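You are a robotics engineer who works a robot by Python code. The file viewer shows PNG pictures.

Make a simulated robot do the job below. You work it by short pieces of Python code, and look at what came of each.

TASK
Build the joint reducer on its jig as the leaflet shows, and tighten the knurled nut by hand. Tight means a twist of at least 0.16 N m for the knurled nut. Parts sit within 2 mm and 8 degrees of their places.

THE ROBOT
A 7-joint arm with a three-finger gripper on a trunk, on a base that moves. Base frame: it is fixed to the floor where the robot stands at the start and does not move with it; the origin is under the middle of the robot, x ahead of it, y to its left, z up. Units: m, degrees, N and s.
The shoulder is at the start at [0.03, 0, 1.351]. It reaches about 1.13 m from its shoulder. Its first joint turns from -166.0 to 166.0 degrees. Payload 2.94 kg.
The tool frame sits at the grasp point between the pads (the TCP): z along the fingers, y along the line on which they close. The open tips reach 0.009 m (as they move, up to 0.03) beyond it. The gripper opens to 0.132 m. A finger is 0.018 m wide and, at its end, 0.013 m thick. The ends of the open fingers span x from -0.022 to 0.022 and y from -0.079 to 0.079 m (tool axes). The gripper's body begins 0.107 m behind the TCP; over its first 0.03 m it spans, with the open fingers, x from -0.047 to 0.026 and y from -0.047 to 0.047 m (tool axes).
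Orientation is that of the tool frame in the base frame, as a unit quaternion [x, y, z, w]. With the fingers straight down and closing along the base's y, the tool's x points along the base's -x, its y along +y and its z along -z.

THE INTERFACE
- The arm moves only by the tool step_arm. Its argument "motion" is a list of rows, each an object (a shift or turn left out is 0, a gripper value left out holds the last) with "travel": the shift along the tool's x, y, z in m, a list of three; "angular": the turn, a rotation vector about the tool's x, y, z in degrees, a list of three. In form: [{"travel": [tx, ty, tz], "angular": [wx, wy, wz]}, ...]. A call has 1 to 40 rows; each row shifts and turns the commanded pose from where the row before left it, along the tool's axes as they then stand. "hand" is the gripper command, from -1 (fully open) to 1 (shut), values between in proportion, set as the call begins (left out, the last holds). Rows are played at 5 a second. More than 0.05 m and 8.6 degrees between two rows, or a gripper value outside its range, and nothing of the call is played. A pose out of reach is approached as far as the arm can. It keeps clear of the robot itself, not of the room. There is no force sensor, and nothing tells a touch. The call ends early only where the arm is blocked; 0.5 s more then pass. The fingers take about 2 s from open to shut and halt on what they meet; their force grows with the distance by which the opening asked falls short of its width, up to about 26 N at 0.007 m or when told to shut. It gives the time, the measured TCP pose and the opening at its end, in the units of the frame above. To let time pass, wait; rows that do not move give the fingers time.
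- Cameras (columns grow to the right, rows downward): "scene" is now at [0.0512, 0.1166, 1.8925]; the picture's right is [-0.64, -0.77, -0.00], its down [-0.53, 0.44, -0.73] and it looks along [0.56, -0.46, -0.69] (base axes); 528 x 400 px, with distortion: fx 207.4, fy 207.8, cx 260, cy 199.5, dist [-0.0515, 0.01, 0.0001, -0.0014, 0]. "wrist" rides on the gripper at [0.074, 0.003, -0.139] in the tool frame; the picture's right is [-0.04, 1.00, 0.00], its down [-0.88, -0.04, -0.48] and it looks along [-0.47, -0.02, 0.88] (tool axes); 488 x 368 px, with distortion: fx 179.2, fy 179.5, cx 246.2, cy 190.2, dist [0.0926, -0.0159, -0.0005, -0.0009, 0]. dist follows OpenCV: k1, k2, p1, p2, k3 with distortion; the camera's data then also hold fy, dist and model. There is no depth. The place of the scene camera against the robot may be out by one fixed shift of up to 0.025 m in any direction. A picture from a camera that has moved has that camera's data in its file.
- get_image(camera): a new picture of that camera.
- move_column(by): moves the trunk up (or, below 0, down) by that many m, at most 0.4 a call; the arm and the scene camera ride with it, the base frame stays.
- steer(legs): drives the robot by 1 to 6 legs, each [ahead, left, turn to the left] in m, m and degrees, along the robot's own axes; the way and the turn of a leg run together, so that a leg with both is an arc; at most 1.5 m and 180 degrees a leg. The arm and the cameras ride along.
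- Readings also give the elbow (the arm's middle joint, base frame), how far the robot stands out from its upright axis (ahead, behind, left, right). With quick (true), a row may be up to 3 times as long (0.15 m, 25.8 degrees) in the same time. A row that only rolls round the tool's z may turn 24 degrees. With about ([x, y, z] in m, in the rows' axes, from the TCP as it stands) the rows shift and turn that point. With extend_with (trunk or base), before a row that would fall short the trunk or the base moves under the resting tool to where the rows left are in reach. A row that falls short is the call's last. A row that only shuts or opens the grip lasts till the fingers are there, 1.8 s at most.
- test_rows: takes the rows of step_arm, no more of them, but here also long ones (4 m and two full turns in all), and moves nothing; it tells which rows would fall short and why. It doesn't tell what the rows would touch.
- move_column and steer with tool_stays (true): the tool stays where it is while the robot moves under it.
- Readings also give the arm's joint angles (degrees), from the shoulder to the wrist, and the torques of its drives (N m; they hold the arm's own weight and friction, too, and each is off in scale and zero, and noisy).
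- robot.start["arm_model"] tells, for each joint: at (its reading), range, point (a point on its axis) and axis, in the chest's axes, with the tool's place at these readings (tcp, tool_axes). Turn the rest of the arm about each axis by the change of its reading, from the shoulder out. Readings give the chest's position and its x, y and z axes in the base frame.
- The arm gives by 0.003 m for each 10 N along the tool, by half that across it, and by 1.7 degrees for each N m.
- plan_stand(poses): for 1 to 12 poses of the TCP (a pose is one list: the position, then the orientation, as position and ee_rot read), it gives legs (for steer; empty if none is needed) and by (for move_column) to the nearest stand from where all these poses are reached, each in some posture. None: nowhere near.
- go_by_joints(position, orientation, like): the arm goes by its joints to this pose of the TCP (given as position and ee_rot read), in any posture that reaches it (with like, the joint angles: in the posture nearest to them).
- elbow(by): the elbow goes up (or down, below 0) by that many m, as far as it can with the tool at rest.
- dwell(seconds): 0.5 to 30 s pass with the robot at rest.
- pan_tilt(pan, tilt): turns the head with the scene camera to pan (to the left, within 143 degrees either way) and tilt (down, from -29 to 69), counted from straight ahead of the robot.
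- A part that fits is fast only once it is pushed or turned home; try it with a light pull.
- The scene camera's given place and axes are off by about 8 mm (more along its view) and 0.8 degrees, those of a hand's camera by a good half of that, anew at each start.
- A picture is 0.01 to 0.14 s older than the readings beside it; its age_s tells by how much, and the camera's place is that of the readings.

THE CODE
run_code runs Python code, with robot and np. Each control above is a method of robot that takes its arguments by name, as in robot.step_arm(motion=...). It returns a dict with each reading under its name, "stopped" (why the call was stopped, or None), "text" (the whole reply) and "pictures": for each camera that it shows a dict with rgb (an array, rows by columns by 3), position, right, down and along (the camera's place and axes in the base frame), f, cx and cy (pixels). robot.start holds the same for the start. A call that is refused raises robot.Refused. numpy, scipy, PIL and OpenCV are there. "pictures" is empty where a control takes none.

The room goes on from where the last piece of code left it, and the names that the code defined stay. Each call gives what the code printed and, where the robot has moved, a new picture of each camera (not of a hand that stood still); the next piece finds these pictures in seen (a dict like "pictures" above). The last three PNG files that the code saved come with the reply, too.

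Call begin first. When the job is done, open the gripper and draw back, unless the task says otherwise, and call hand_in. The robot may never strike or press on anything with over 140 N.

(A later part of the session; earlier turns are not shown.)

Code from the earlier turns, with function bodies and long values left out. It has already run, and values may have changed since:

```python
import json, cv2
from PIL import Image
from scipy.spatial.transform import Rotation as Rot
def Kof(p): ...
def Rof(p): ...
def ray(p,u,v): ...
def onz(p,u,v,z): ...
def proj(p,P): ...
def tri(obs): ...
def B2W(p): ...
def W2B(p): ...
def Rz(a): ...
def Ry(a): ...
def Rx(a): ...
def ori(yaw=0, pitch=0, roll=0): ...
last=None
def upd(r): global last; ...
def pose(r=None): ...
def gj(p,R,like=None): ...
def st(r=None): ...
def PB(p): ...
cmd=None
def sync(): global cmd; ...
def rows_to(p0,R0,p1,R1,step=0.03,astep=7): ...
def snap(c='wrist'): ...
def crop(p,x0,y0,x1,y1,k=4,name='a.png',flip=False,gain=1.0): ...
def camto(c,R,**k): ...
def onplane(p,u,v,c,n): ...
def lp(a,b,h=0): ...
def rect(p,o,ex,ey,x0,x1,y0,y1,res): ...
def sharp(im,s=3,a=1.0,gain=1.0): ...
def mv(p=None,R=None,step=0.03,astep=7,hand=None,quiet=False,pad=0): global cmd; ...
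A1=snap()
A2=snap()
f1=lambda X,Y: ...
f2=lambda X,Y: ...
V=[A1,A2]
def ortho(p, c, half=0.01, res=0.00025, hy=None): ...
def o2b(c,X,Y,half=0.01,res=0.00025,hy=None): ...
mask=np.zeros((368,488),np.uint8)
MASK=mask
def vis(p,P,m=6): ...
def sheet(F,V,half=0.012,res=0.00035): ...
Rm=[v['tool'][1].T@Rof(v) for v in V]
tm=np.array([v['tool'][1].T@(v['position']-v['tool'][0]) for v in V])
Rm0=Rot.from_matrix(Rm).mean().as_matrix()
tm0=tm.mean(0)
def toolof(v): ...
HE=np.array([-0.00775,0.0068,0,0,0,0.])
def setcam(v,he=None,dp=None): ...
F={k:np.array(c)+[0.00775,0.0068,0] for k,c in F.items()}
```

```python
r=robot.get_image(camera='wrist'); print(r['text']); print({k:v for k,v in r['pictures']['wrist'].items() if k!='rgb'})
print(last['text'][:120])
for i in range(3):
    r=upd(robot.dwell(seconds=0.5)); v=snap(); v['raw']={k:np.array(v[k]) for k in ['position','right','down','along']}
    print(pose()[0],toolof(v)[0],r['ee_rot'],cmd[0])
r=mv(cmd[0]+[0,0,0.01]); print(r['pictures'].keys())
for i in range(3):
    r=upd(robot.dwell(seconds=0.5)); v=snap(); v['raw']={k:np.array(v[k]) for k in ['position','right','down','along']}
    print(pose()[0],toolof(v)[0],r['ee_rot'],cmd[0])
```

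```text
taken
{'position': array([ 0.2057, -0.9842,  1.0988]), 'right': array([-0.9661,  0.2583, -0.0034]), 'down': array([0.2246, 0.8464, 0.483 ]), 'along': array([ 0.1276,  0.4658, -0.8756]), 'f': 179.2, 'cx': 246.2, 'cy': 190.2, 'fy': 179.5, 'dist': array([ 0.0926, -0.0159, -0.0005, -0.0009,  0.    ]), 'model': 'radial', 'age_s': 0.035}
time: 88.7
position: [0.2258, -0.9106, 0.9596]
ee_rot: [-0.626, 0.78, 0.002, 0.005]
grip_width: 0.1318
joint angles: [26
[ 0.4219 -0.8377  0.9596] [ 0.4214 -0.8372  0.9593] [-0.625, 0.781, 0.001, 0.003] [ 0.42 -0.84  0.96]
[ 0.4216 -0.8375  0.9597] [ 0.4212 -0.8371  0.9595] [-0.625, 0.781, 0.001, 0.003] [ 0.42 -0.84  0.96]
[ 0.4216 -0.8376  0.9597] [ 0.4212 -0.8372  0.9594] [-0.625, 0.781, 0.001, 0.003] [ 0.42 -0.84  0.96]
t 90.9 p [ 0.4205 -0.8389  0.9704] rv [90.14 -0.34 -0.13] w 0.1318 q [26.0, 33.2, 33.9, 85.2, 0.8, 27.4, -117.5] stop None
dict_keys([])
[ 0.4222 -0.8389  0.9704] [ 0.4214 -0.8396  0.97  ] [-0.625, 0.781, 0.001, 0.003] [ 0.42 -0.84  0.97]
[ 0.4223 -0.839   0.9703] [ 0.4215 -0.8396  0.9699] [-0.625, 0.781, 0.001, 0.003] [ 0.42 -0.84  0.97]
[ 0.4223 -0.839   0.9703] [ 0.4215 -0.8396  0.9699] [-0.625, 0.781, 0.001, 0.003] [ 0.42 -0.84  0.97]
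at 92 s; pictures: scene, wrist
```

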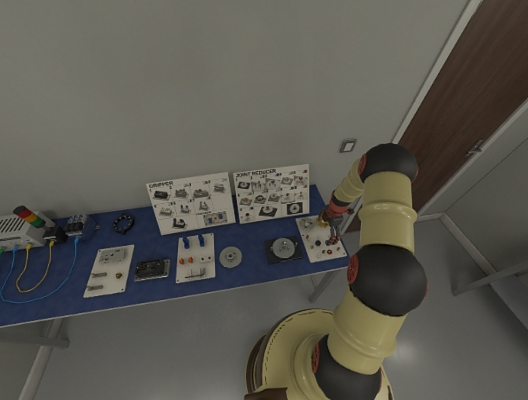

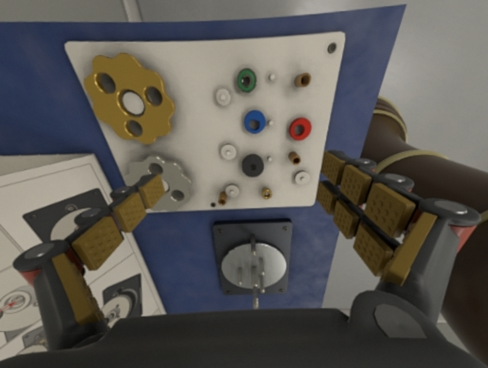

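```python
from scipy.optimize import least_squares
from scipy import ndimage as ndi
def fitcircle(p,c,r0,sign,chan=None,w=0.0015,res=0.0002,it=3,arc=None,fixr=False,ret=False):
    # edge fit of a horizontal circle at height c[2]; sign=+1: brighter outside
    c=np.array(c,float);r=r0
    im=p['rgb'].astype(np.float32); g=im.mean(2) if chan is None else im@np.array(chan,np.float32)
    for k in range(it):
        a=np.linspace(0,2*np.pi,72,endpoint=False) if arc is None else np.radians(arc)
        rr=r+np.arange(-w,w+1e-9,res/2)
        P=np.stack([c[0]+np.outer(np.cos(a),rr),c[1]+np.outer(np.sin(a),rr),np.full((len(a),len(rr)),c[2])],-1)
        uv=proj(p,P.reshape(-1,3)); I=ndi.map_coordinates(g,[uv[:,1],uv[:,0]],order=3,mode='nearest').reshape(len(a),-1)
        ok=(uv[:,0]>1)&(uv[:,0]<486)&(uv[:,1]>1)&(uv[:,1]<366); ok=ok.reshape(len(a),-1).all(1)
        D=ndi.gaussian_filter1d(I,2,axis=1,order=1,mode='nearest'); D=D*sign if sign else abs(D)
        j=D.argmax(1);s=D.max(1); ok&=(j>0)&(j<len(rr)-1)&(s>0.3*np.median(s))
        if ok.sum()<10: return None
        E=P[np.arange(len(a)),j][ok]
        f=lambda x:np.hypot(E[:,0]-x[0],E[:,1]-x[1])-(r0 if fixr else x[2])
        o=least_squares(f,[c[0],c[1],r],loss='cauchy',f_scale=0.0002,x_scale=0.001)
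        c[:2]=o.x[:2]; r=r0 if fixr else o.x[2]
    return (c,r,np.median(abs(o.fun)),E) if ret else (c,r,np.median(abs(o.fun)))
def blob(p,c,r,sign,search=0.005):
    half=search+2*r;res=0.00025
    g=ortho(p,c,half,res).astype(np.float32).mean(2)
    n=int(1.6*r/res);yy,xx=np.mgrid[-n:n+1,-n:n+1];rr=np.hypot(xx,yy)*res
    k=(rr<r)/np.sum(rr<r)-((rr>=r)&(rr<1.4*r))/np.sum((rr>=r)&(rr<1.4*r))
    s=cv2.filter2D(g,-1,(-sign*k).astype(np.float32));Y,X=np.mgrid[:g.shape[0],:g.shape[1]]
    s[np.hypot(X-g.shape[1]/2,Y-g.shape[0]/2)*res>search]=-1e9
    y,x=np.unravel_index(s.argmax(),s.shape); return o2b(c,x,y,half,res)
FR={'h1':(0.004,1),'h2':(0.004,1),'g':(0.0095,-1),'y':(0.0095,-1),'s1':(0.002,1),'s2':(0.002,1),'s3':(0.002,1),'s4':(0.002,1)}
def measure(F,V,search=0.005):
    obs=[]
    for k,c in F.items():
        r,sg=FR[k]
        for i,p in enumerate(V):
            pxmm=np.linalg.norm(proj(p,c)-proj(p,c+[0.001,0,0]))*np.linalg.norm(proj(p,c)-proj(p,c+[0,0.001,0]))
            if not vis(p,c,int(4+r*1000*pxmm**.5*1.2)): continue
            if k[0]=='s' and pxmm<0.4: continue
            b=blob(p,c,r,sg,search)
            if k[0]!='s':
                o=fitcircle(p,b,r,sg)
                if o is None or o[2]>0.0004: continue
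                b=o[0]
            obs.append((k,i,proj(p,b)[0],0.5 if k[0]=='s' else 0.2))
    return obs
def bundle(F,V,obs,sp=0.0007,sr=0.0015):
    ks=list(F);n=len(V)
    def un(x): return x[:6],dict(zip(ks,x[6:6+3*len(ks)].reshape(-1,3))),x[6+3*len(ks):].reshape(n,6)
    def f(x):
        he,P,dp=un(x)
        for v,d in zip(V,dp): setcam(v,he,d)
        r=[(proj(V[i],P[k])[0]-uv)/s for k,i,uv,s in obs]
        return np.concatenate([np.ravel(r),(dp[:,:3]/sp).ravel(),(dp[:,3:]/sr).ravel(),he[:3]/0.01,he[3:]/0.02])
    x0=np.concatenate([HE,np.ravel([F[k] for k in ks]),np.zeros(6*n)])
    o=least_squares(f,x0,loss='soft_l1',f_scale=2,x_scale=0.001,max_nfev=30)
    r=f(o.x); cov=np.linalg.inv(o.jac.T@o.jac)
    return (*un(o.x),r[:2*len(obs)].reshape(-1,2),np.sqrt(np.diag(cov)))
import time;t0=time.time()
obs=measure(F,V);print(len(obs))
he,P,dp,res,sd=bundle(F,V,obs)
print(he,sd[:6]);print(P);print(dp.std(0),res.std(0),time.time()-t0)
print((dp*1000).round(1))
print(np.array([(v['tool'][0]-toolof(v)[0])*1000 for v in V]).round(1))
HE=he;F=P
Image.fromarray(sheet(F,V)).save('a.png')
```

```text
96
[-0.0088  0.0033  0.0063 -0.01   -0.0008 -0.0003] [0.0004 0.0004 0.0011 0.0012 0.0012 0.0024]
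{'h1': array([ 0.4713, -0.7526,  0.8672]), 'h2': array([ 0.3262, -0.9348,  0.8669]), 's1': array([ 0.3568, -0.7051,  0.8758]), 's2': array([ 0.3562, -0.5452,  0.8741]), 's3': array([ 0.4641, -0.5452,  0.8754]), 's4': array([ 0.4643, -0.7048,  0.8758]), 'g': array([ 0.5361, -0.7943,  0.8779]), 'y': array([ 0.5367, -0.8941,  0.8777])}
[0.0005 0.0006 0.0004 0.0006 0.0005 0.0006] [0.4063 0.7125] 30.529215335845947
[[ 0.4 -0.3  0.1 -0.3 -0.3  0.3]
 [-0.6  0.6  1.2  0.9  0.5  0.4]
 [ 0.2  0.3  0.2 -0.4 -0.1 -0.7]
 [ 0.   0.2 -0.1  0.2  0.  -0. ]
 [ 0.2  0.8  0.4  0.2 -0.2  0.3]
 [ 0.7 -0.8 -0.1 -0.4 -0.4 -0. ]
 [-0.2 -1.8  0.2 -0.6  0.1 -0.5]
 [-0.  -0.   0.3 -0.1 -0.1 -0.7]
 [-1.1  0.3 -0.7  1.   0.9 -0.2]
 [ 0.7  0.3  0.6  0.  -0.6  0.4]
 [-0.5  0.  -0.5  0.5 -0.1 -0.3]
 [ 0.5 -0.4 -0.8 -0.2 -0.4 -0.2]
 [-0.9  0.  -0.3 -0.1  0.6 -0.9]
 [-0.6  0.8  0.  -0.3  1.   0.1]
 [ 0.3 -0.1  0.   1.   0.3 -0.2]
 [-0.1 -0.2  0.1 -1.1 -0.2 -0. ]
 [ 0.7 -0.1 -0.1 -0.5 -0.7  0.8]
 [-0.8 -0.6 -0.1  0.1  0.5  2. ]
 [ 0.3 -0.3  0.1 -0.3 -0.3  0.3]
 [ 0.2  0.8 -0.4  0.6 -0.3 -0.2]]
[[-0.7  0.4  0. ]
 [-0.5  0.3  1.1]
 [ 0.3  0.3  1.2]
 [-0.2  1.  -0.1]
 [-0.1  1.7  1. ]
 [ 1.1  0.2 -0.6]
 [-1.6 -1.3  0.3]
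 [ 0.4  0.2  1.3]
 [-2.   1.6 -0.9]
 [ 0.7  0.4  0.7]
 [-0.9 -0.2 -0.2]
 [-0.   0.5 -0.9]
 [-1.3  0.4 -1.4]
 [-0.6  1.3 -0.2]
 [ 0.3  0.4 -1.6]
 [-0.7 -0.1 -0.2]
 [ 0.7 -0.3  1.4]
 [-1.5 -2.1 -0.7]
 [-0.3 -0.9  0.8]
 [ 0.2  1.2 -0.9]]
at 92 s; pictures: a.png
```

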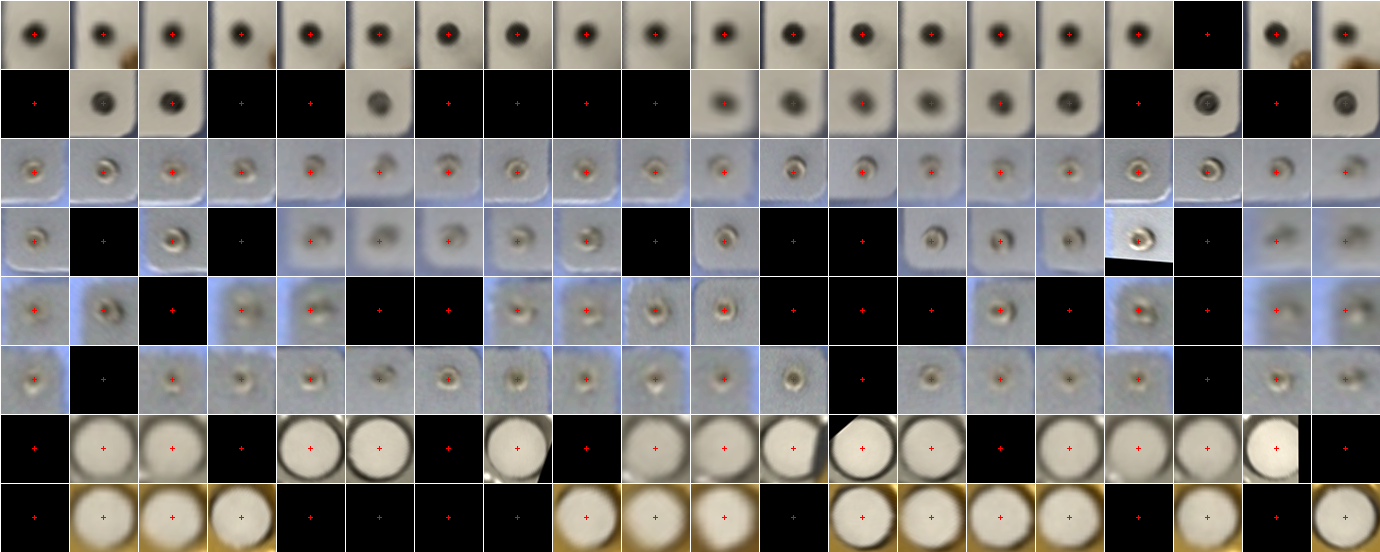

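```python
def norm(im,t=140): return np.clip(im.astype(float)*(t/max(np.percentile(im,60),1)),0,255).astype(np.uint8)
def grid(im,c,half,res,hy=None,step=0.01):
    hy=hy or half; im=np.ascontiguousarray(im)
    for d in np.arange(np.ceil((c[0]-hy)/step),(c[0]+hy)/step)*step:
        y=int(round((c[0]+hy-res/2-d)/res)); cv2.line(im,(0,y),(8,y),(255,255,0),1); cv2.putText(im,'%.2f'%d,(10,y+4),0,0.35,(255,255,0),1)
    for l in np.arange(np.ceil((c[1]-half)/step),(c[1]+half)/step)*step:
        x=int(round((c[1]-l+half-res/2)/res)); cv2.line(im,(x,0),(x,8),(255,255,0),1); cv2.putText(im,'%d'%round(-l*100),(x-7,20),0,0.35,(255,255,0),1)
    return im
c=[0.40,-0.85,0.885]
ims=[grid(norm(ortho(V[i],c,0.1,0.0003,0.075),180),c,0.1,0.0003,0.075) for i in [17,19,12,5]]
Image.fromarray(np.vstack([np.hstack(ims[:2]),np.hstack(ims[2:])])).save('a.png')
for i in [17,19,12,5]: print(V[i]['position'])
```

```text
[ 0.3764 -0.8423  1.0821]
[ 0.4155 -0.9047  1.0921]
[ 0.4531 -0.78    1.0922]
[ 0.4628 -0.8519  1.1115]
at 92 s; pictures: a.png
```

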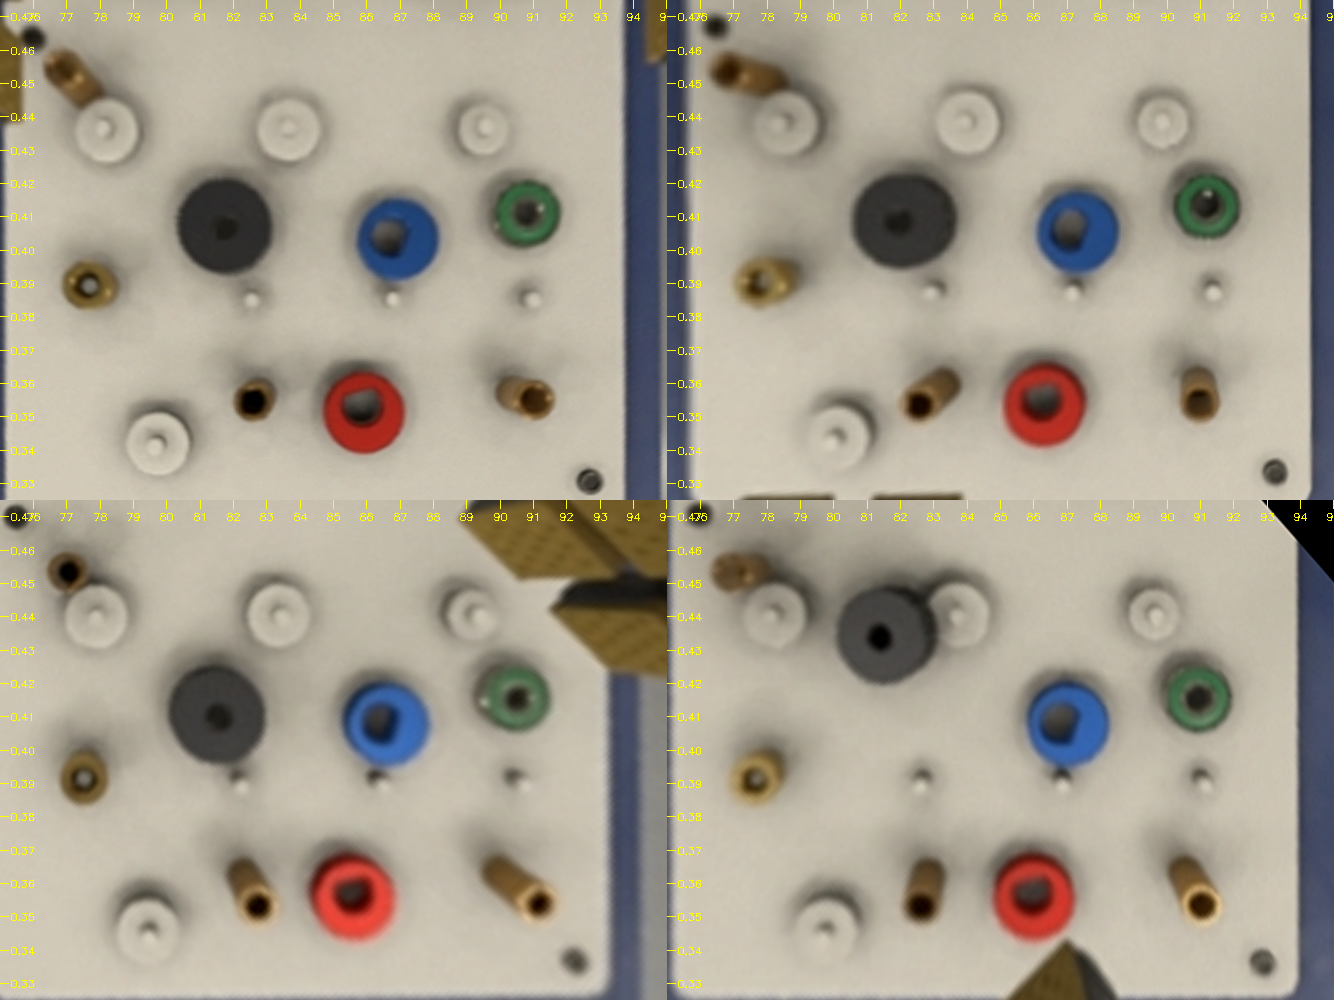

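```python
c=[0.42,-0.82,0.88]
ims=[]
for i,v in enumerate(V):
    im=np.ascontiguousarray(norm(ortho(v,c,0.04,0.0003),180)); cv2.putText(im,str(i),(5,20),0,0.7,(255,0,0),2); ims.append(im)
Image.fromarray(np.vstack([np.hstack(ims[i*5:i*5+5]) for i in range(4)])).save('a.png')
```

```text
at 92 s; pictures: a.png
```

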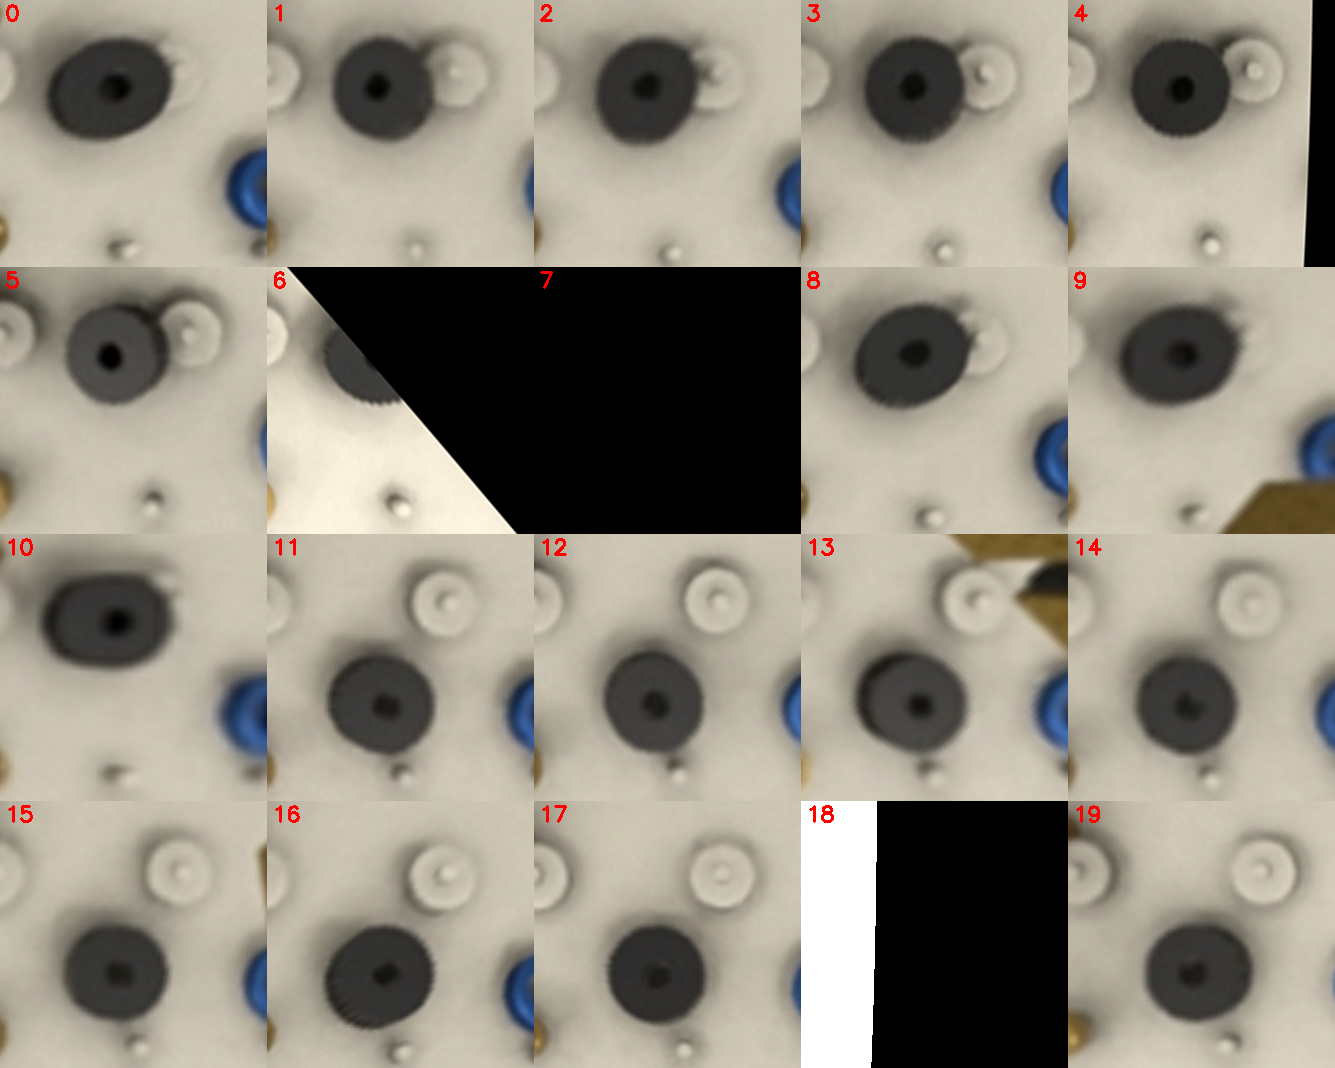

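```python
def cylpts(x,cam,parts,n=40):
    cx,cy,z0,z1,r=x[:5]
    a0=np.arctan2(cam[1]-cy,cam[0]-cx);D=np.hypot(cam[1]-cy,cam[0]-cx)
    b=np.arccos(min(r/D,1)) if D>r else 0
    out=[]
    def arc(a,z):
        P=np.stack([cx+r*np.cos(a),cy+r*np.sin(a),np.full(len(a),z)],1);T=np.stack([-np.sin(a),np.cos(a),0*a],1);N=np.stack([np.cos(a),np.sin(a),0*a],1);out.append((P,T,N))
    t=(np.arange(n//2)+0.5)/(n//2)
    if 'f' in parts: arc(a0+b+t*(2*np.pi-2*b),z1)
    if 'n' in parts: arc(a0-b+t*2*b,z1)
    if 'b' in parts: arc(a0-b+t*2*b,z0)
    if 's' in parts:
        for a in (a0+b,a0-b):
            zz=z0+(z1-z0)*(np.arange(6)+0.5)/6
            out.append((np.stack([0*zz+cx+r*np.cos(a),0*zz+cy+r*np.sin(a),zz],1),np.tile([0,0,1.],(6,1)),np.tile([np.cos(a),np.sin(a),0],(6,1))))
    return [np.vstack(q) for q in zip(*out)]
def edgefit(x0,free,model,views,chan=(1/3,1/3,1/3),sign=0,ws=(3,2,1.5,1.5),usemask=True,minc=2):
    x=np.array(x0,float);free=list(free)
    gs=[v['rgb'].astype(np.float32)@np.array(chan,np.float32) if chan is not None else v['rgb'].astype(np.float32) for v in views]
    for w in ws:
        J=[];R=[];W=[];dbg=[]
        for v,g in zip(views,gs):
            P,T,N=model(x,v['position']); uv=proj(v,P); t=proj(v,P+T*1e-4)-uv; nn=np.stack([t[:,1],-t[:,0]],1); nn/=np.linalg.norm(nn,axis=1,keepdims=True)+1e-12
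            nn*=np.sign(((proj(v,P+N*1e-4)-uv)*nn).sum(1))[:,None]
            s=np.arange(-w-1,w+1.01,0.1);Q=uv[:,None]+nn[:,None]*s[None,:,None]
            ok=(Q[...,0].min(1)>0)&(Q[...,0].max(1)<487)&(Q[...,1].min(1)>0)&(Q[...,1].max(1)<367)
            if usemask: ok&=MASK[np.clip(uv[:,1],0,367).astype(int),np.clip(uv[:,0],0,487).astype(int)]==0
            I=cv2.remap(g,Q[...,0].astype(np.float32),Q[...,1].astype(np.float32),cv2.INTER_CUBIC)
            D=ndi.gaussian_filter1d(I,4,axis=1,order=1,mode='nearest')*10
            D=np.linalg.norm(D,axis=2) if D.ndim==3 else (D*sign if sign else abs(D))
            D=D[:,10:-10];s=s[10:-10];j=D.argmax(1);m=D.max(1);ok&=(j>0)&(j<len(s)-1)&(m>minc)
            Jv=[]
            for k in free:
                y=x.copy();y[k]+=1e-5;Jv.append(((proj(v,model(y,v['position'])[0])-uv)*nn).sum(1)/1e-5)
            J.append(np.array(Jv).T[ok]);R.append(s[j][ok]);W.append(np.minimum(m[ok]/15,1));dbg.append((uv,(uv+nn*s[j][:,None])[ok]))
        J=np.vstack(J);R=np.concatenate(R);W=np.concatenate(W);d=np.zeros(len(free))
        if len(R)<len(free)+3: return x,99,dbg
        for _ in range(10):
            e=R-J@d;ww=W/(1+(e/0.4)**2);d=np.linalg.solve((J*ww[:,None]).T@J+1e2*np.eye(len(free)),(J*ww[:,None]).T@R)
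        x[free]+=d
    return x,float(np.median(abs(R-J@d))),dbg
def cyl(parts): return lambda x,cam:cylpts(x,cam,parts)
def showfit(views,ptsf,c,half=22,k=6,n=6):
    ims=[]
    for v in views:
        u,w=np.round(proj(v,c)[0]).astype(int)
        im=cv2.warpAffine(v['rgb'],np.array([[k,0,-k*(u-half)],[0,k,-k*(w-half)]],float),(2*half*k,2*half*k),flags=cv2.INTER_CUBIC)
        im=np.ascontiguousarray(norm(im,160))
        P=ptsf(v)
        if P is not None:
            for a,b in proj(v,P): cv2.circle(im,(int(round((a-u+half)*k)),int(round((b-w+half)*k))),1,(0,255,0),-1)
        ims.append(im)
    while len(ims)%n: ims.append(ims[0]*0)
    return np.vstack([np.hstack(ims[i:i+n]) for i in range(0,len(ims),n)])
PT={'sA':[0.4525,-0.770,0.867,0.887,0.0055],'sB':[0.354,-0.826,0.867,0.887,0.0055],'sC':[0.355,-0.910,0.867,0.887,0.0055],
'blue':[0.407,-0.871,0.867,0.875,0.013],'red':[0.354,-0.860,0.867,0.875,0.013],'green':[0.414,-0.908,0.867,0.874,0.0105],'spacer':[0.391,-0.776,0.867,0.877,0.007],'nut':[0.409,-0.817,0.867,0.879,0.014]}
CH={'sA':(0,0,1),'sB':(0,0,1),'sC':(0,0,1),'blue':(1,0,0),'red':(0,1,0),'green':(1,0,0),'spacer':(0,0,1),'nut':(0,1,0)}
out=[]
for k in PT:
    vs=[v for i,v in enumerate(V) if vis(v,[*PT[k][:2],0.875],14) and (k!='nut' or i>=11)]
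    x,e,_=edgefit(PT[k],range(5),cyl('fbs'),vs,CH[k],1,ws=(3,3,2,1.5,1.5))
    PT[k]=x;print(k,x,e,len(vs))
    out.append(showfit(vs[-6:],lambda v:cylpts(x,v['position'],'fnbs')[0],[x[0],x[1],(x[2]+x[3])/2],half=18,k=6))
Image.fromarray(np.vstack(out[:4])).save('a.png');Image.fromarray(np.vstack(out[4:])).save('b.png')
```

```text
sA [ 0.4533 -0.7701  0.8672  0.8869  0.0058] 0.20111419924337992 17
sB [ 0.3547 -0.8264  0.8674  0.8844  0.0057] 0.20044928831358055 17
sC [ 0.3553 -0.9097  0.8674  0.8856  0.0058] 0.19856816520459472 12
blue [ 0.4049 -0.8713  0.8677  0.8733  0.0128] 0.10189418925810502 13
red [ 0.3496 -0.8605  0.8678  0.8731  0.0129] 0.10244475116661286 15
green [ 0.4131 -0.9122  0.8666  0.8734  0.0105] 0.10895457250644097 13
spacer [ 0.3897 -0.7748  0.8716  0.8815  0.0071] 0.20241083004003077 19
nut [ 0.4085 -0.8165  0.8682  0.8779  0.0147] 0.10327728954808302 8
at 92 s; pictures: a.png, b.png
```

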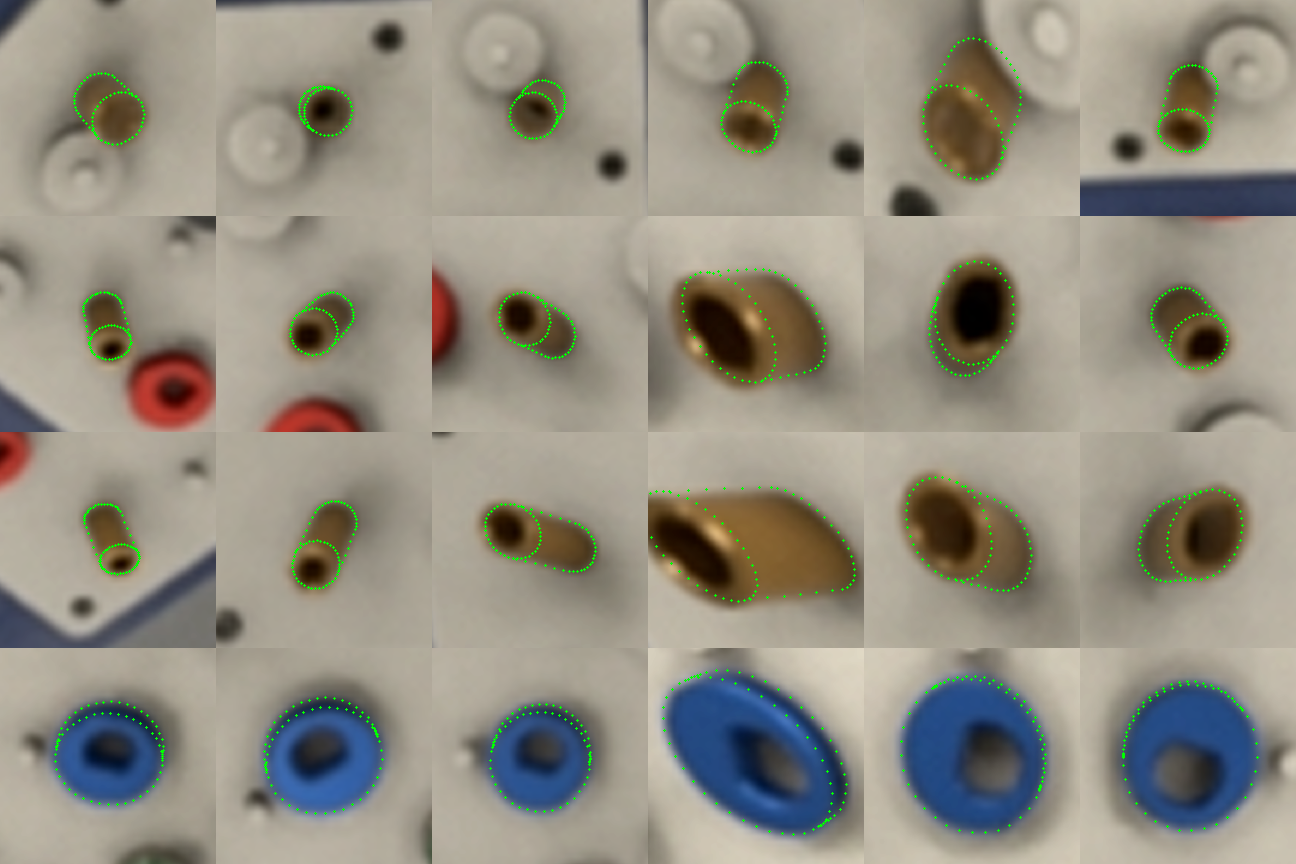

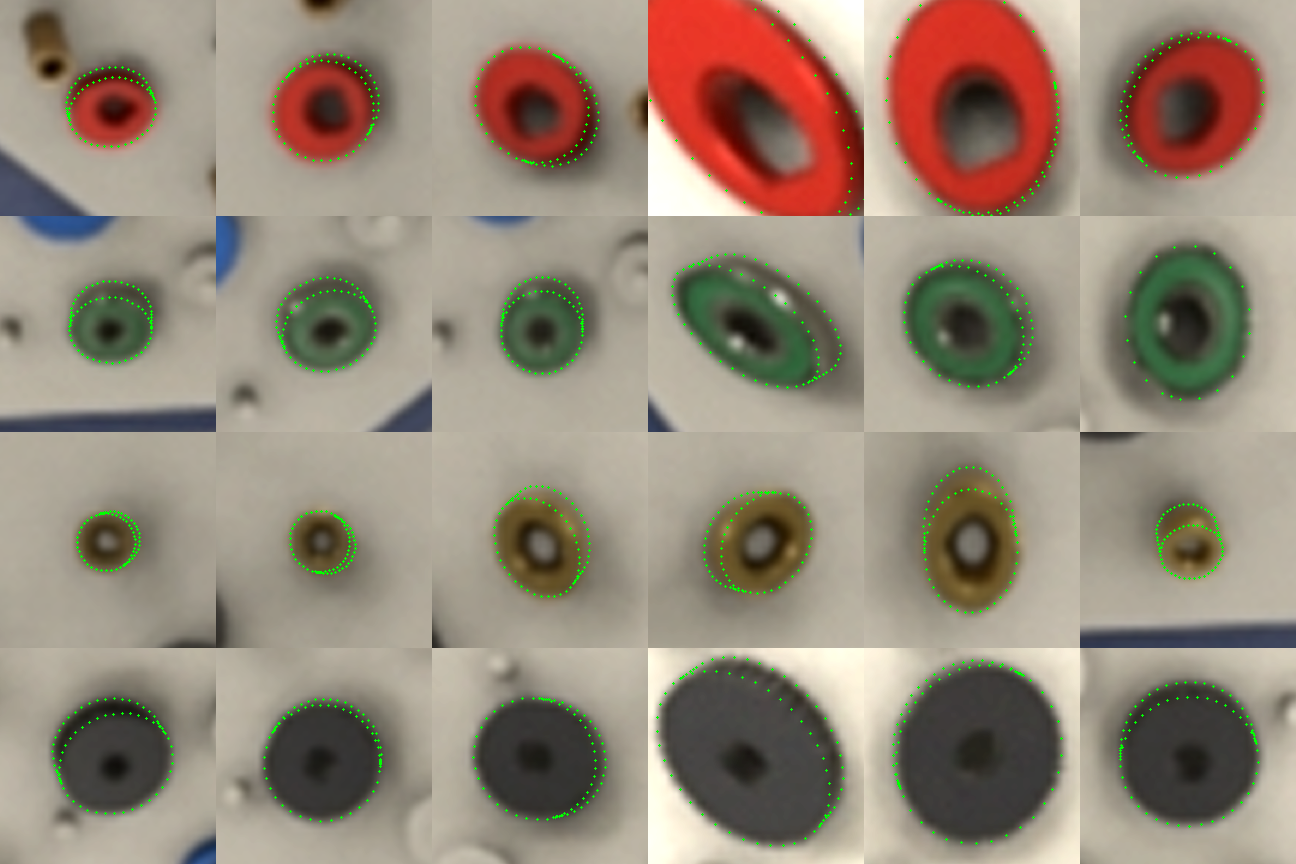

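```python
vs=[v for v in V if vis(v,[0.41,-0.625,0.88],25)]
print([i for i,v in enumerate(V) if vis(v,[0.41,-0.625,0.88],25)])
pl,e,_=edgefit([0.4103,-0.625,0.875,0.883,0.055],[0,1,3,4],lambda x,c:cylpts(x,c,'f',100),vs,(1/3,1/3,1/3),-1,ws=(4,3,2,1.5)); print(pl,e)
JC=pl[:2].copy()
Image.fromarray(showfit(vs[:12],lambda v:cylpts(pl,v['position'],'fnb',100)[0],[*JC,0.9],half=55,k=3,n=4)).save('a.png')
ims=[]
for v in vs[:12]: ims.append(norm(ortho(v,[*JC,0.912],0.04,0.00024),150))
Image.fromarray(np.vstack([np.hstack(ims[i*4:i*4+4]) for i in range(3)])).save('b.png')
```

```text
[0, 1, 3, 4, 6, 7, 8, 9, 10, 13, 14, 16, 18, 19]
[ 0.4111 -0.6254  0.875   0.8823  0.0578] 0.10471234339234538
at 92 s; pictures: a.png, b.png
```

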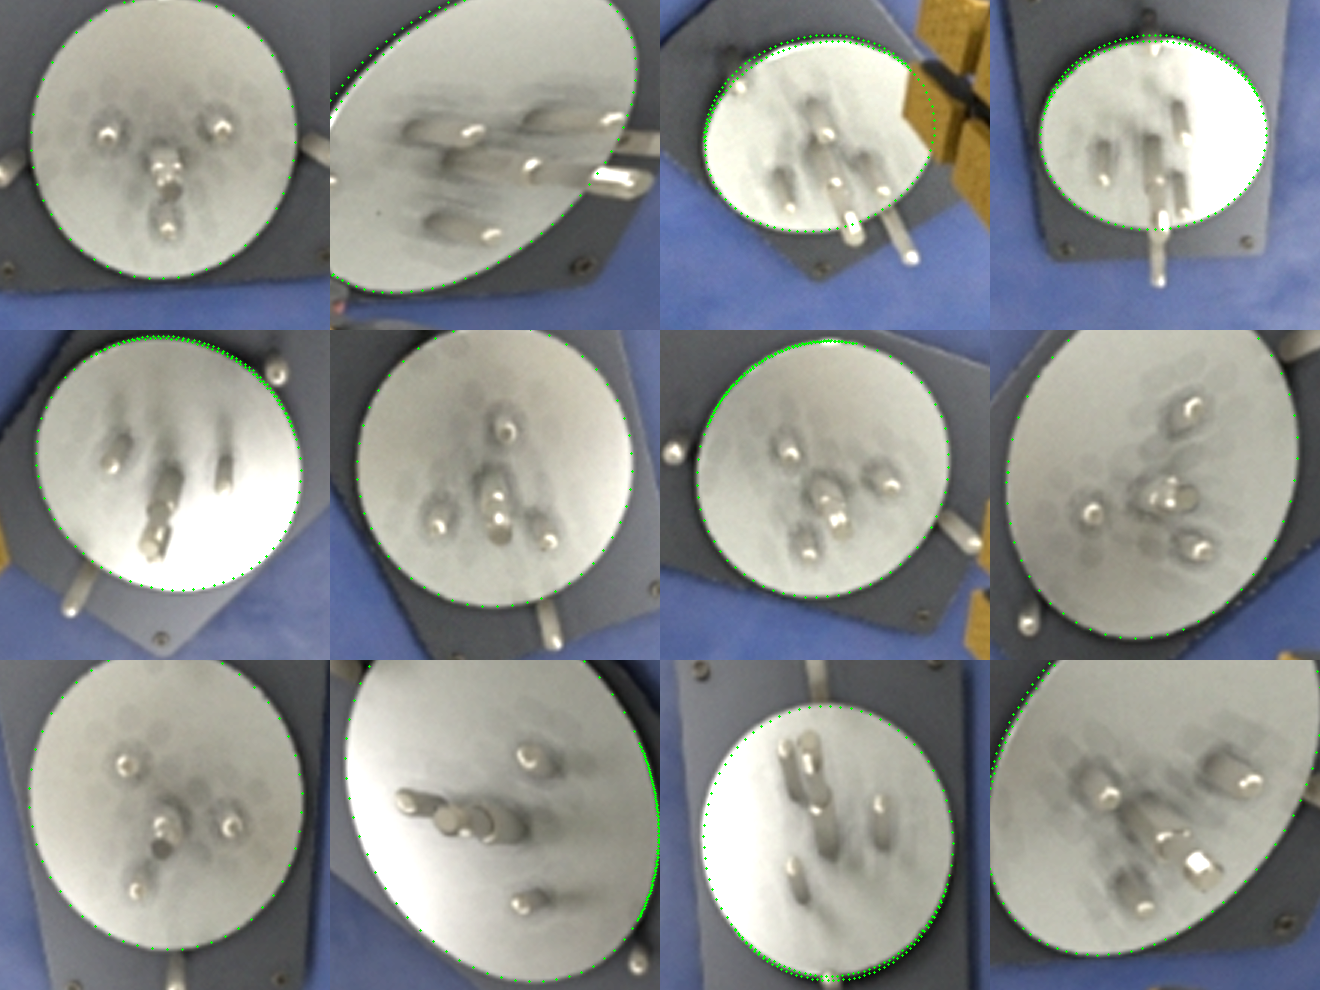

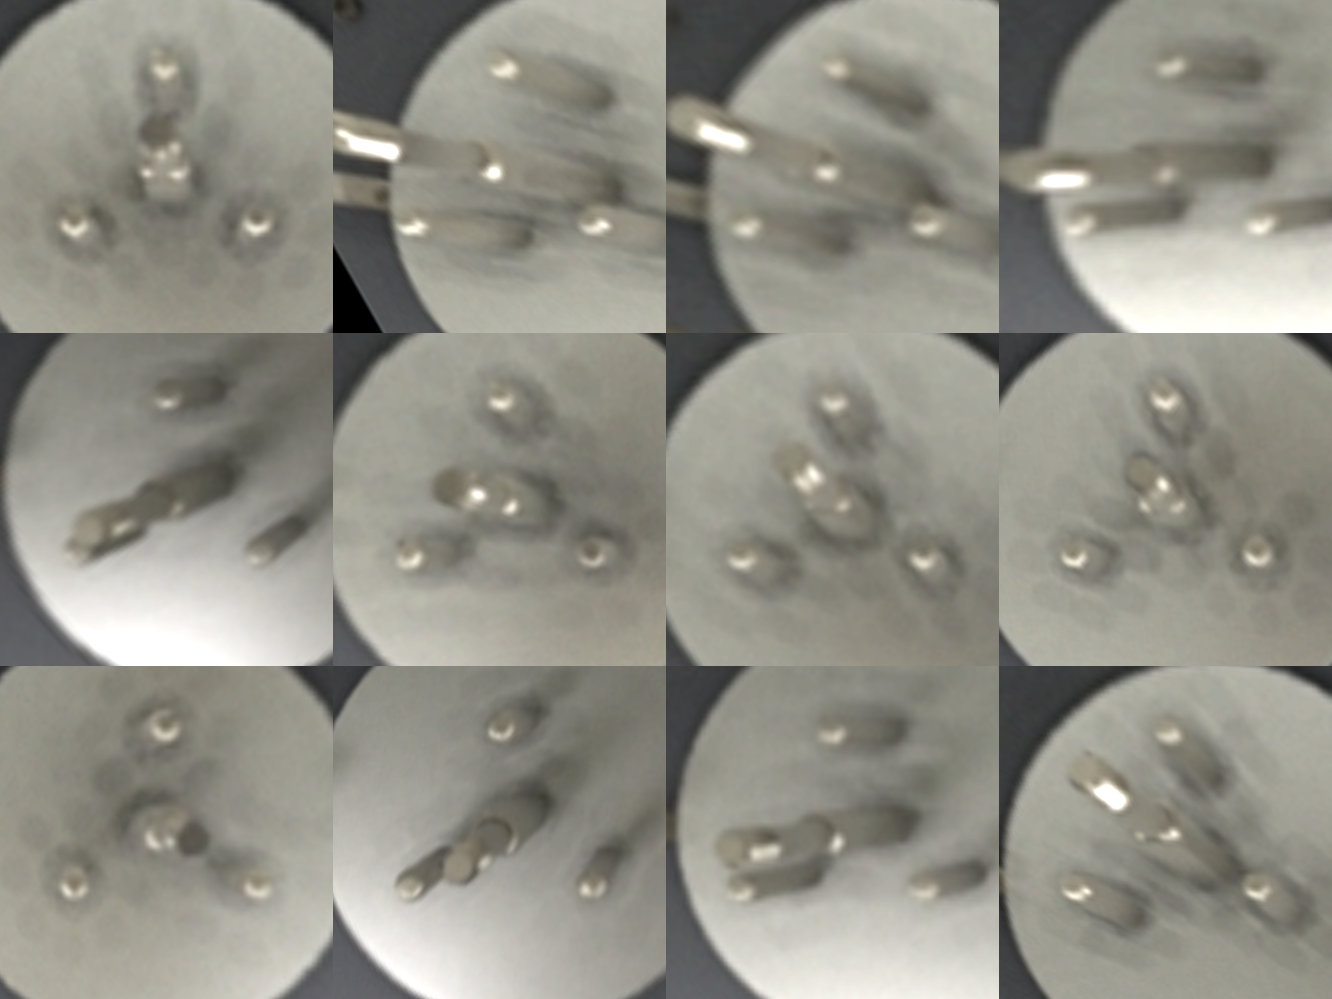

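```python
def snap(c='wrist'):
    r=robot.get_image(camera=c); p=PB(r['pictures'][c]); p['tool']=pose(); p['w']=last['grip_width']; p['cmd']=cmd
    if c=='wrist':
        p['raw']={k:np.array(p[k]) for k in ['position','right','down','along']}; setcam(p)
    return p
def grip(h,n=1):
    r=upd(robot.step_arm(motion=[dict(travel=[0,0,0])]*n,hand=h)); return r['grip_width']
def hw(w): return 1-2*w/0.132
mv([0.42,-0.84,1.02]); mv([0.40,-0.50,1.02],ori(0),astep=8)
GV=[]
for w in [0.132,0.09,0.06,0.04,0.03,0.02,0.012,0.0]:
    a=grip(hw(w)); upd(robot.dwell(seconds=0.5)); print(w,a,last['grip_width'],last['time']); GV.append(snap())
ims=[cv2.resize(norm(v['rgb'][110:290,130:360],110),None,fx=2,fy=2,interpolation=cv2.INTER_CUBIC) for v in GV]
Image.fromarray(np.vstack([np.hstack(ims[:3]),np.hstack(ims[3:6]),np.hstack(ims[6:]+[ims[0]*0])])).save('a.png')
```

```text
t 93.8 p [ 0.4202 -0.8401  1.0209] rv [90.14 -0.34 -0.13] w 0.1318 q [26.2, 28.2, 32.5, 87.8, 0.7, 31.3, -117.6] stop None
t 97.4 p [ 0.402  -0.4993  1.0213] rv [ 0.06 -0.09  0.24] w 0.1318 q [-9.7, 20.9, 37.0, 97.5, 0.6, 24.2, 8.6] stop None
0.132 0.1318 0.1318 98.2
0.09 0.0905 0.0905 99.9
0.06 0.0604 0.0604 101.4
0.04 0.0403 0.0403 103.0
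0.03 0.03 0.03 104.3
0.02 0.0203 0.0203 105.5
0.012 0.0125 0.0125 106.8
0.0 0.0001 0.0001 108.1
at 108 s; pictures: scene, wrist, a.png
```

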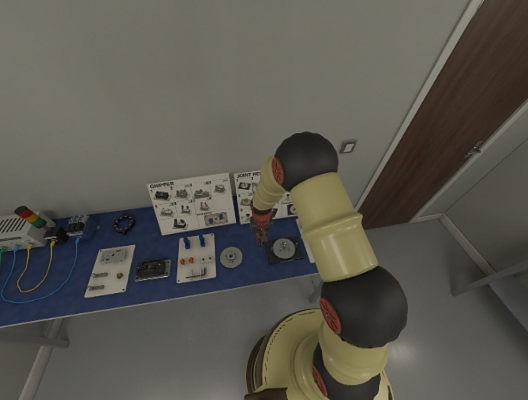

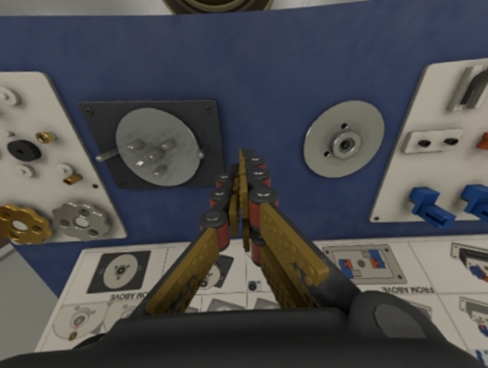

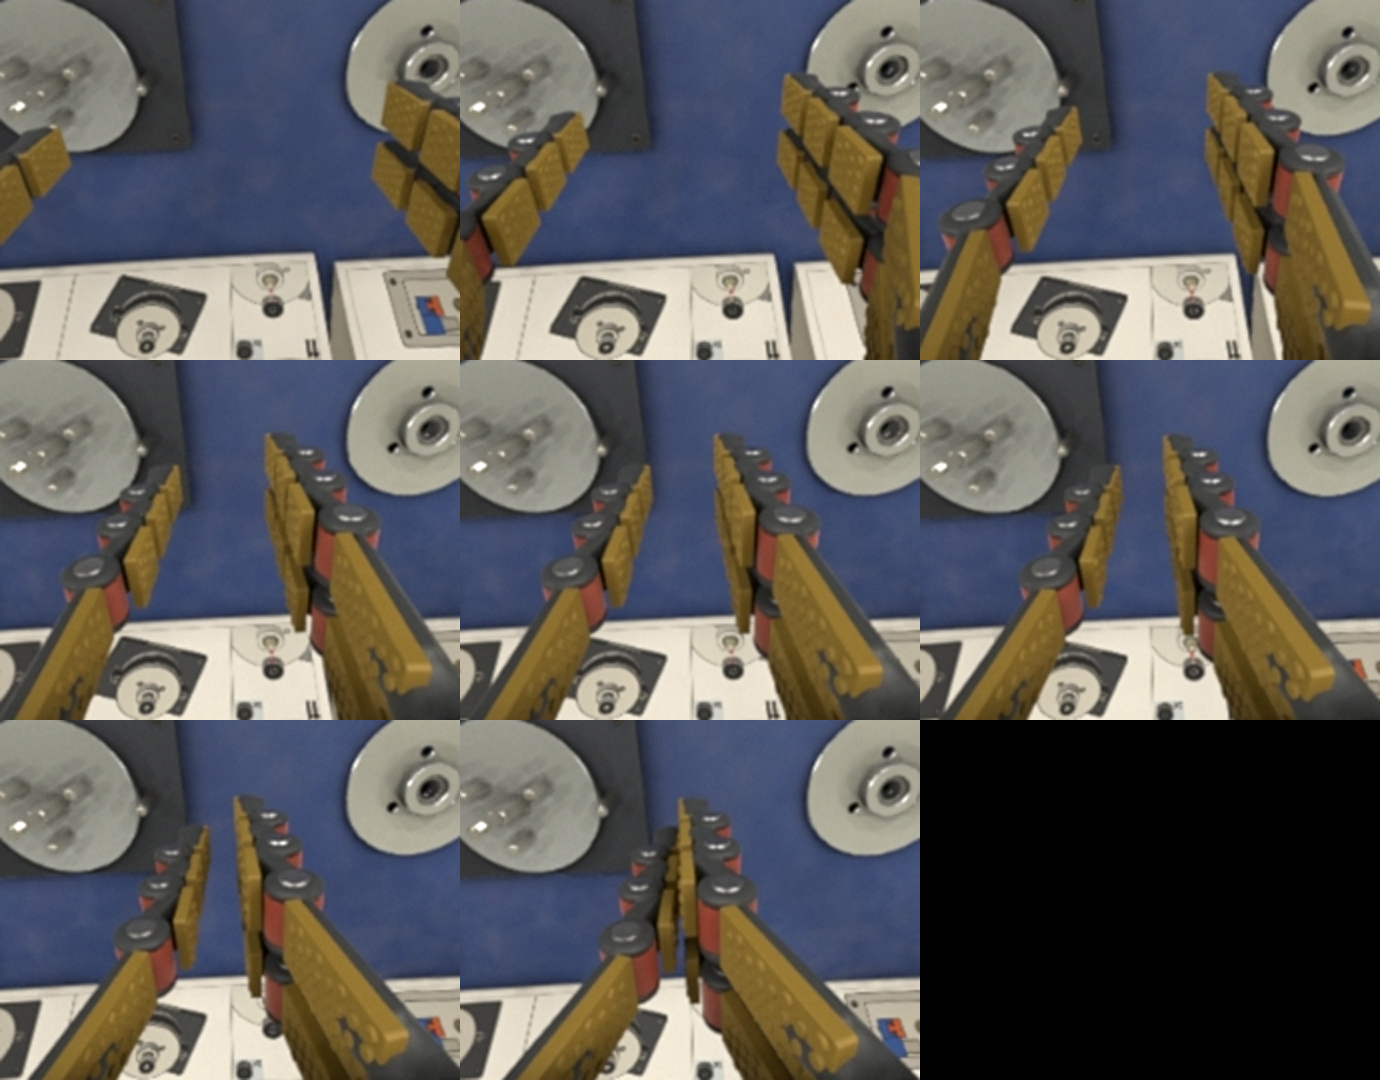

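```python
def toolcam(v):
    q=dict(v);pt,Rt=v['T'];q['position']=Rt.T@(v['position']-pt)
    for k in ['right','down','along']: q[k]=Rt.T@v[k]
    return q
TC=toolcam(GV[0]);print(TC['position'])
for w,a,b in [(132,(388,82),(58,128)),(90,(325,74),(122,114)),(60,(288,73),(160,108)),(40,(265,74),(178,106)),(30,(254,74),(191,106)),(20,(243,75),(202,106)),(12,(234,76),(209,107))]:
    print(w,onplane(TC,130+a[0]/2-.25,110+a[1]/2-.25,np.array([0.022,0,0]),np.array([1.,0,0])),onplane(TC,130+b[0]/2-.25,110+b[1]/2-.25,np.array([0.009,0,0]),np.array([1.,0,0])))
grip(hw(0.02))
mv([0.42,-0.48,0.91])
for z in np.arange(0.90,0.8865,-0.0015):
    r=mv([0.42,-0.48,z],quiet=True); print(round(z,4),pose()[0],r['joint torques'])
```

```text
[ 0.0651  0.0062 -0.1326]
132 [0.022  0.066  0.0057] [ 0.009  -0.066   0.0057]
90 [0.022  0.0457 0.022 ] [ 0.009  -0.0438  0.0193]
60 [0.022  0.0306 0.0268] [ 0.009  -0.0281  0.0252]
40 [0.022  0.0204 0.027 ] [ 0.009 -0.02   0.027]
30 [0.022  0.0156 0.0279] [ 0.009  -0.0139  0.0262]
20 [0.022  0.0106 0.0272] [ 0.009  -0.0088  0.0256]
12 [0.022  0.0066 0.0262] [ 0.009  -0.0055  0.0239]
t 110.4 p [ 0.4212 -0.4799  0.9111] rv [0.06 0.35 0.08] w 0.0201 q [-11.6, 34.0, 39.0, 88.1, 0.2, 18.8, 10.9] stop None
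0.9 [ 0.4226 -0.4802  0.9014] [2.23, -29.85, -19.03, -6.09, -0.05, -0.06, 0.24]
0.8985 [ 0.4225 -0.4807  0.8998] [3.2, -30.41, -19.54, -5.51, -0.13, -0.09, 0.31]
0.897 [ 0.4219 -0.4792  0.898 ] [2.74, -30.07, -18.68, -5.84, -0.01, -0.14, 0.23]
0.8955 [ 0.4211 -0.48    0.8963] [2.83, -29.6, -18.37, -5.92, -0.13, -0.16, 0.33]
0.894 [ 0.4215 -0.4785  0.8942] [2.68, -30.47, -18.74, -6.51, -0.08, -0.12, 0.3]
0.8925 [ 0.4227 -0.4794  0.8931] [1.92, -30.48, -19.77, -6.09, -0.03, -0.09, 0.34]
0.891 [ 0.4213 -0.4797  0.8924] [2.33, -29.67, -19.33, -6.07, -0.09, -0.09, 0.34]
0.8895 [ 0.4237 -0.4788  0.89  ] [2.09, -30.3, -19.31, -6.24, -0.05, -0.13, 0.33]
0.888 [ 0.4228 -0.4787  0.8893] [2.8, -29.23, -18.9, -6.14, -0.2, -0.29, 0.24]
0.8865 [ 0.4228 -0.4788  0.8893] [4.43, -28.57, -17.13, -4.56, -0.33, -0.16, 0.26]
at 116 s; pictures: scene, wrist
```

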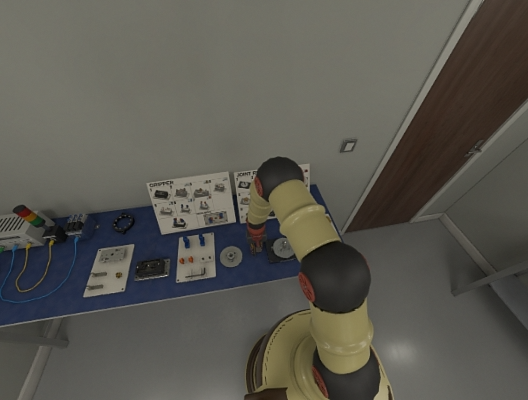

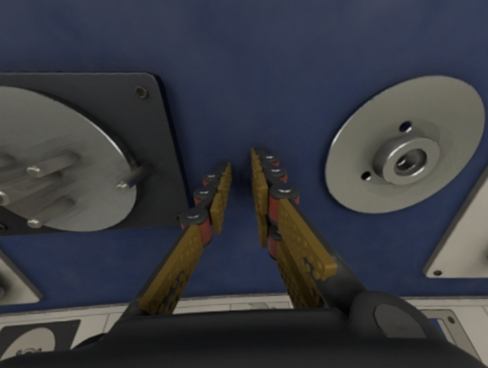

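```python
mv([0.42,-0.48,0.93]); cmd=(cmd[0]+[0.0018,0.0007,0.001],cmd[1])
CV=[]
mv([0.40,-0.52,0.94],ori(90),astep=8); 
for p,yaw in [([0.41,-0.53,0.93],90),([0.36,-0.53,0.93],90),([0.33,-0.55,0.93],120),([0.46,-0.53,0.93],70),([0.50,-0.56,0.93],30),([0.51,-0.625,0.93],0),([0.49,-0.69,0.95],-40)]:
    mv(p,ori(yaw),astep=8,pad=1); CV.append(snap())
mv([0.49,-0.69,1.0]); 
for p,yaw in [([0.43,-0.625,0.99],0),([0.39,-0.625,0.99],0)]:
    mv(p,ori(yaw),astep=8,pad=1); CV.append(snap())
mv([0.33,-0.625,0.99]);mv([0.335,-0.625,0.94],pad=1);CV.append(snap())
Image.fromarray(showfit(CV,lambda v:None,[*JC,0.91],half=45,k=4,n=4)).save('a.png')
```

```text
t 116.4 p [ 0.4213 -0.4785  0.9294] rv [-0.06  0.    0.  ] w 0.0201 q [-11.6, 32.0, 38.6, 89.3, 0.3, 19.8, 10.8] stop None
t 119.2 p [ 0.3988 -0.5189  0.9387] rv [90.14 -0.16  0.02] w 0.0201 q [-7.5, 28.2, 40.5, 93.3, 0.4, 17.9, -83.7] stop None
t 119.9 p [ 0.4096 -0.5281  0.9283] rv [90.14 -0.16  0.02] w 0.0201 q [-6.4, 30.0, 40.3, 91.6, 0.4, 18.0, -84.6] stop None
t 121.0 p [ 0.3602 -0.5301  0.9284] rv [90.05 -0.07  0.09] w 0.0201 q [-6.9, 25.7, 43.3, 97.6, 0.4, 13.1, -84.1] stop None
t 122.1 p [ 0.3284 -0.5503  0.928 ] rv [120.3   -0.02   0.16] w 0.0201 q [-4.8, 23.2, 45.3, 101.4, -0.3, 10.0, -115.7] stop None
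t 124.9 p [ 0.4604 -0.5289  0.9275] rv [69.93  0.    0.  ] w 0.0201 q [-5.9, 34.9, 37.4, 84.4, 0.2, 23.0, -64.7] stop None
t 127.2 p [ 0.5014 -0.5595  0.9287] rv [30.05  0.03 -0.23] w 0.0201 q [-2.6, 38.6, 34.8, 79.1, -0.1, 27.2, -27.8] stop None
t 129.1 p [ 0.5104 -0.6244  0.9279] rv [ 0.06  0.11 -0.01] w 0.0201 q [3.4, 39.8, 34.2, 77.4, 0.0, 28.4, -4.0] stop None
t 130.7 p [ 0.4889 -0.6914  0.9478] rv [-40.02   0.1    0.21] w 0.0201 q [10.1, 36.4, 34.7, 80.2, 0.6, 28.4, 28.8] stop None
t 131.5 p [ 0.4907 -0.689   0.9984] rv [-39.92   0.05   0.1 ] w 0.0201 q [10.0, 31.5, 33.4, 82.7, 0.4, 32.1, 28.9] stop None
t 133.0 p [ 0.432  -0.6258  0.9873] rv [ 0.28 -0.14 -0.22] w 0.0201 q [4.1, 25.0, 38.2, 91.8, -0.5, 24.4, -4.3] stop None
t 134.0 p [ 0.3912 -0.6255  0.9873] rv [ 0.17  0.1  -0.13] w 0.0201 q [4.5, 21.0, 40.5, 97.2, -0.4, 21.1, -4.8] stop None
t 135.5 p [ 0.3296 -0.6242  0.9894] rv [ 0.17  0.1  -0.13] w 0.0201 q [5.1, 15.2, 43.8, 105.2, -0.5, 15.7, -5.3] stop None
t 137.3 p [ 0.3351 -0.6253  0.9394] rv [ 0.17  0.1  -0.13] w 0.0201 q [5.2, 21.5, 45.9, 100.7, -0.7, 11.7, -5.2] stop None
at 137 s; pictures: scene, wrist, a.png
```

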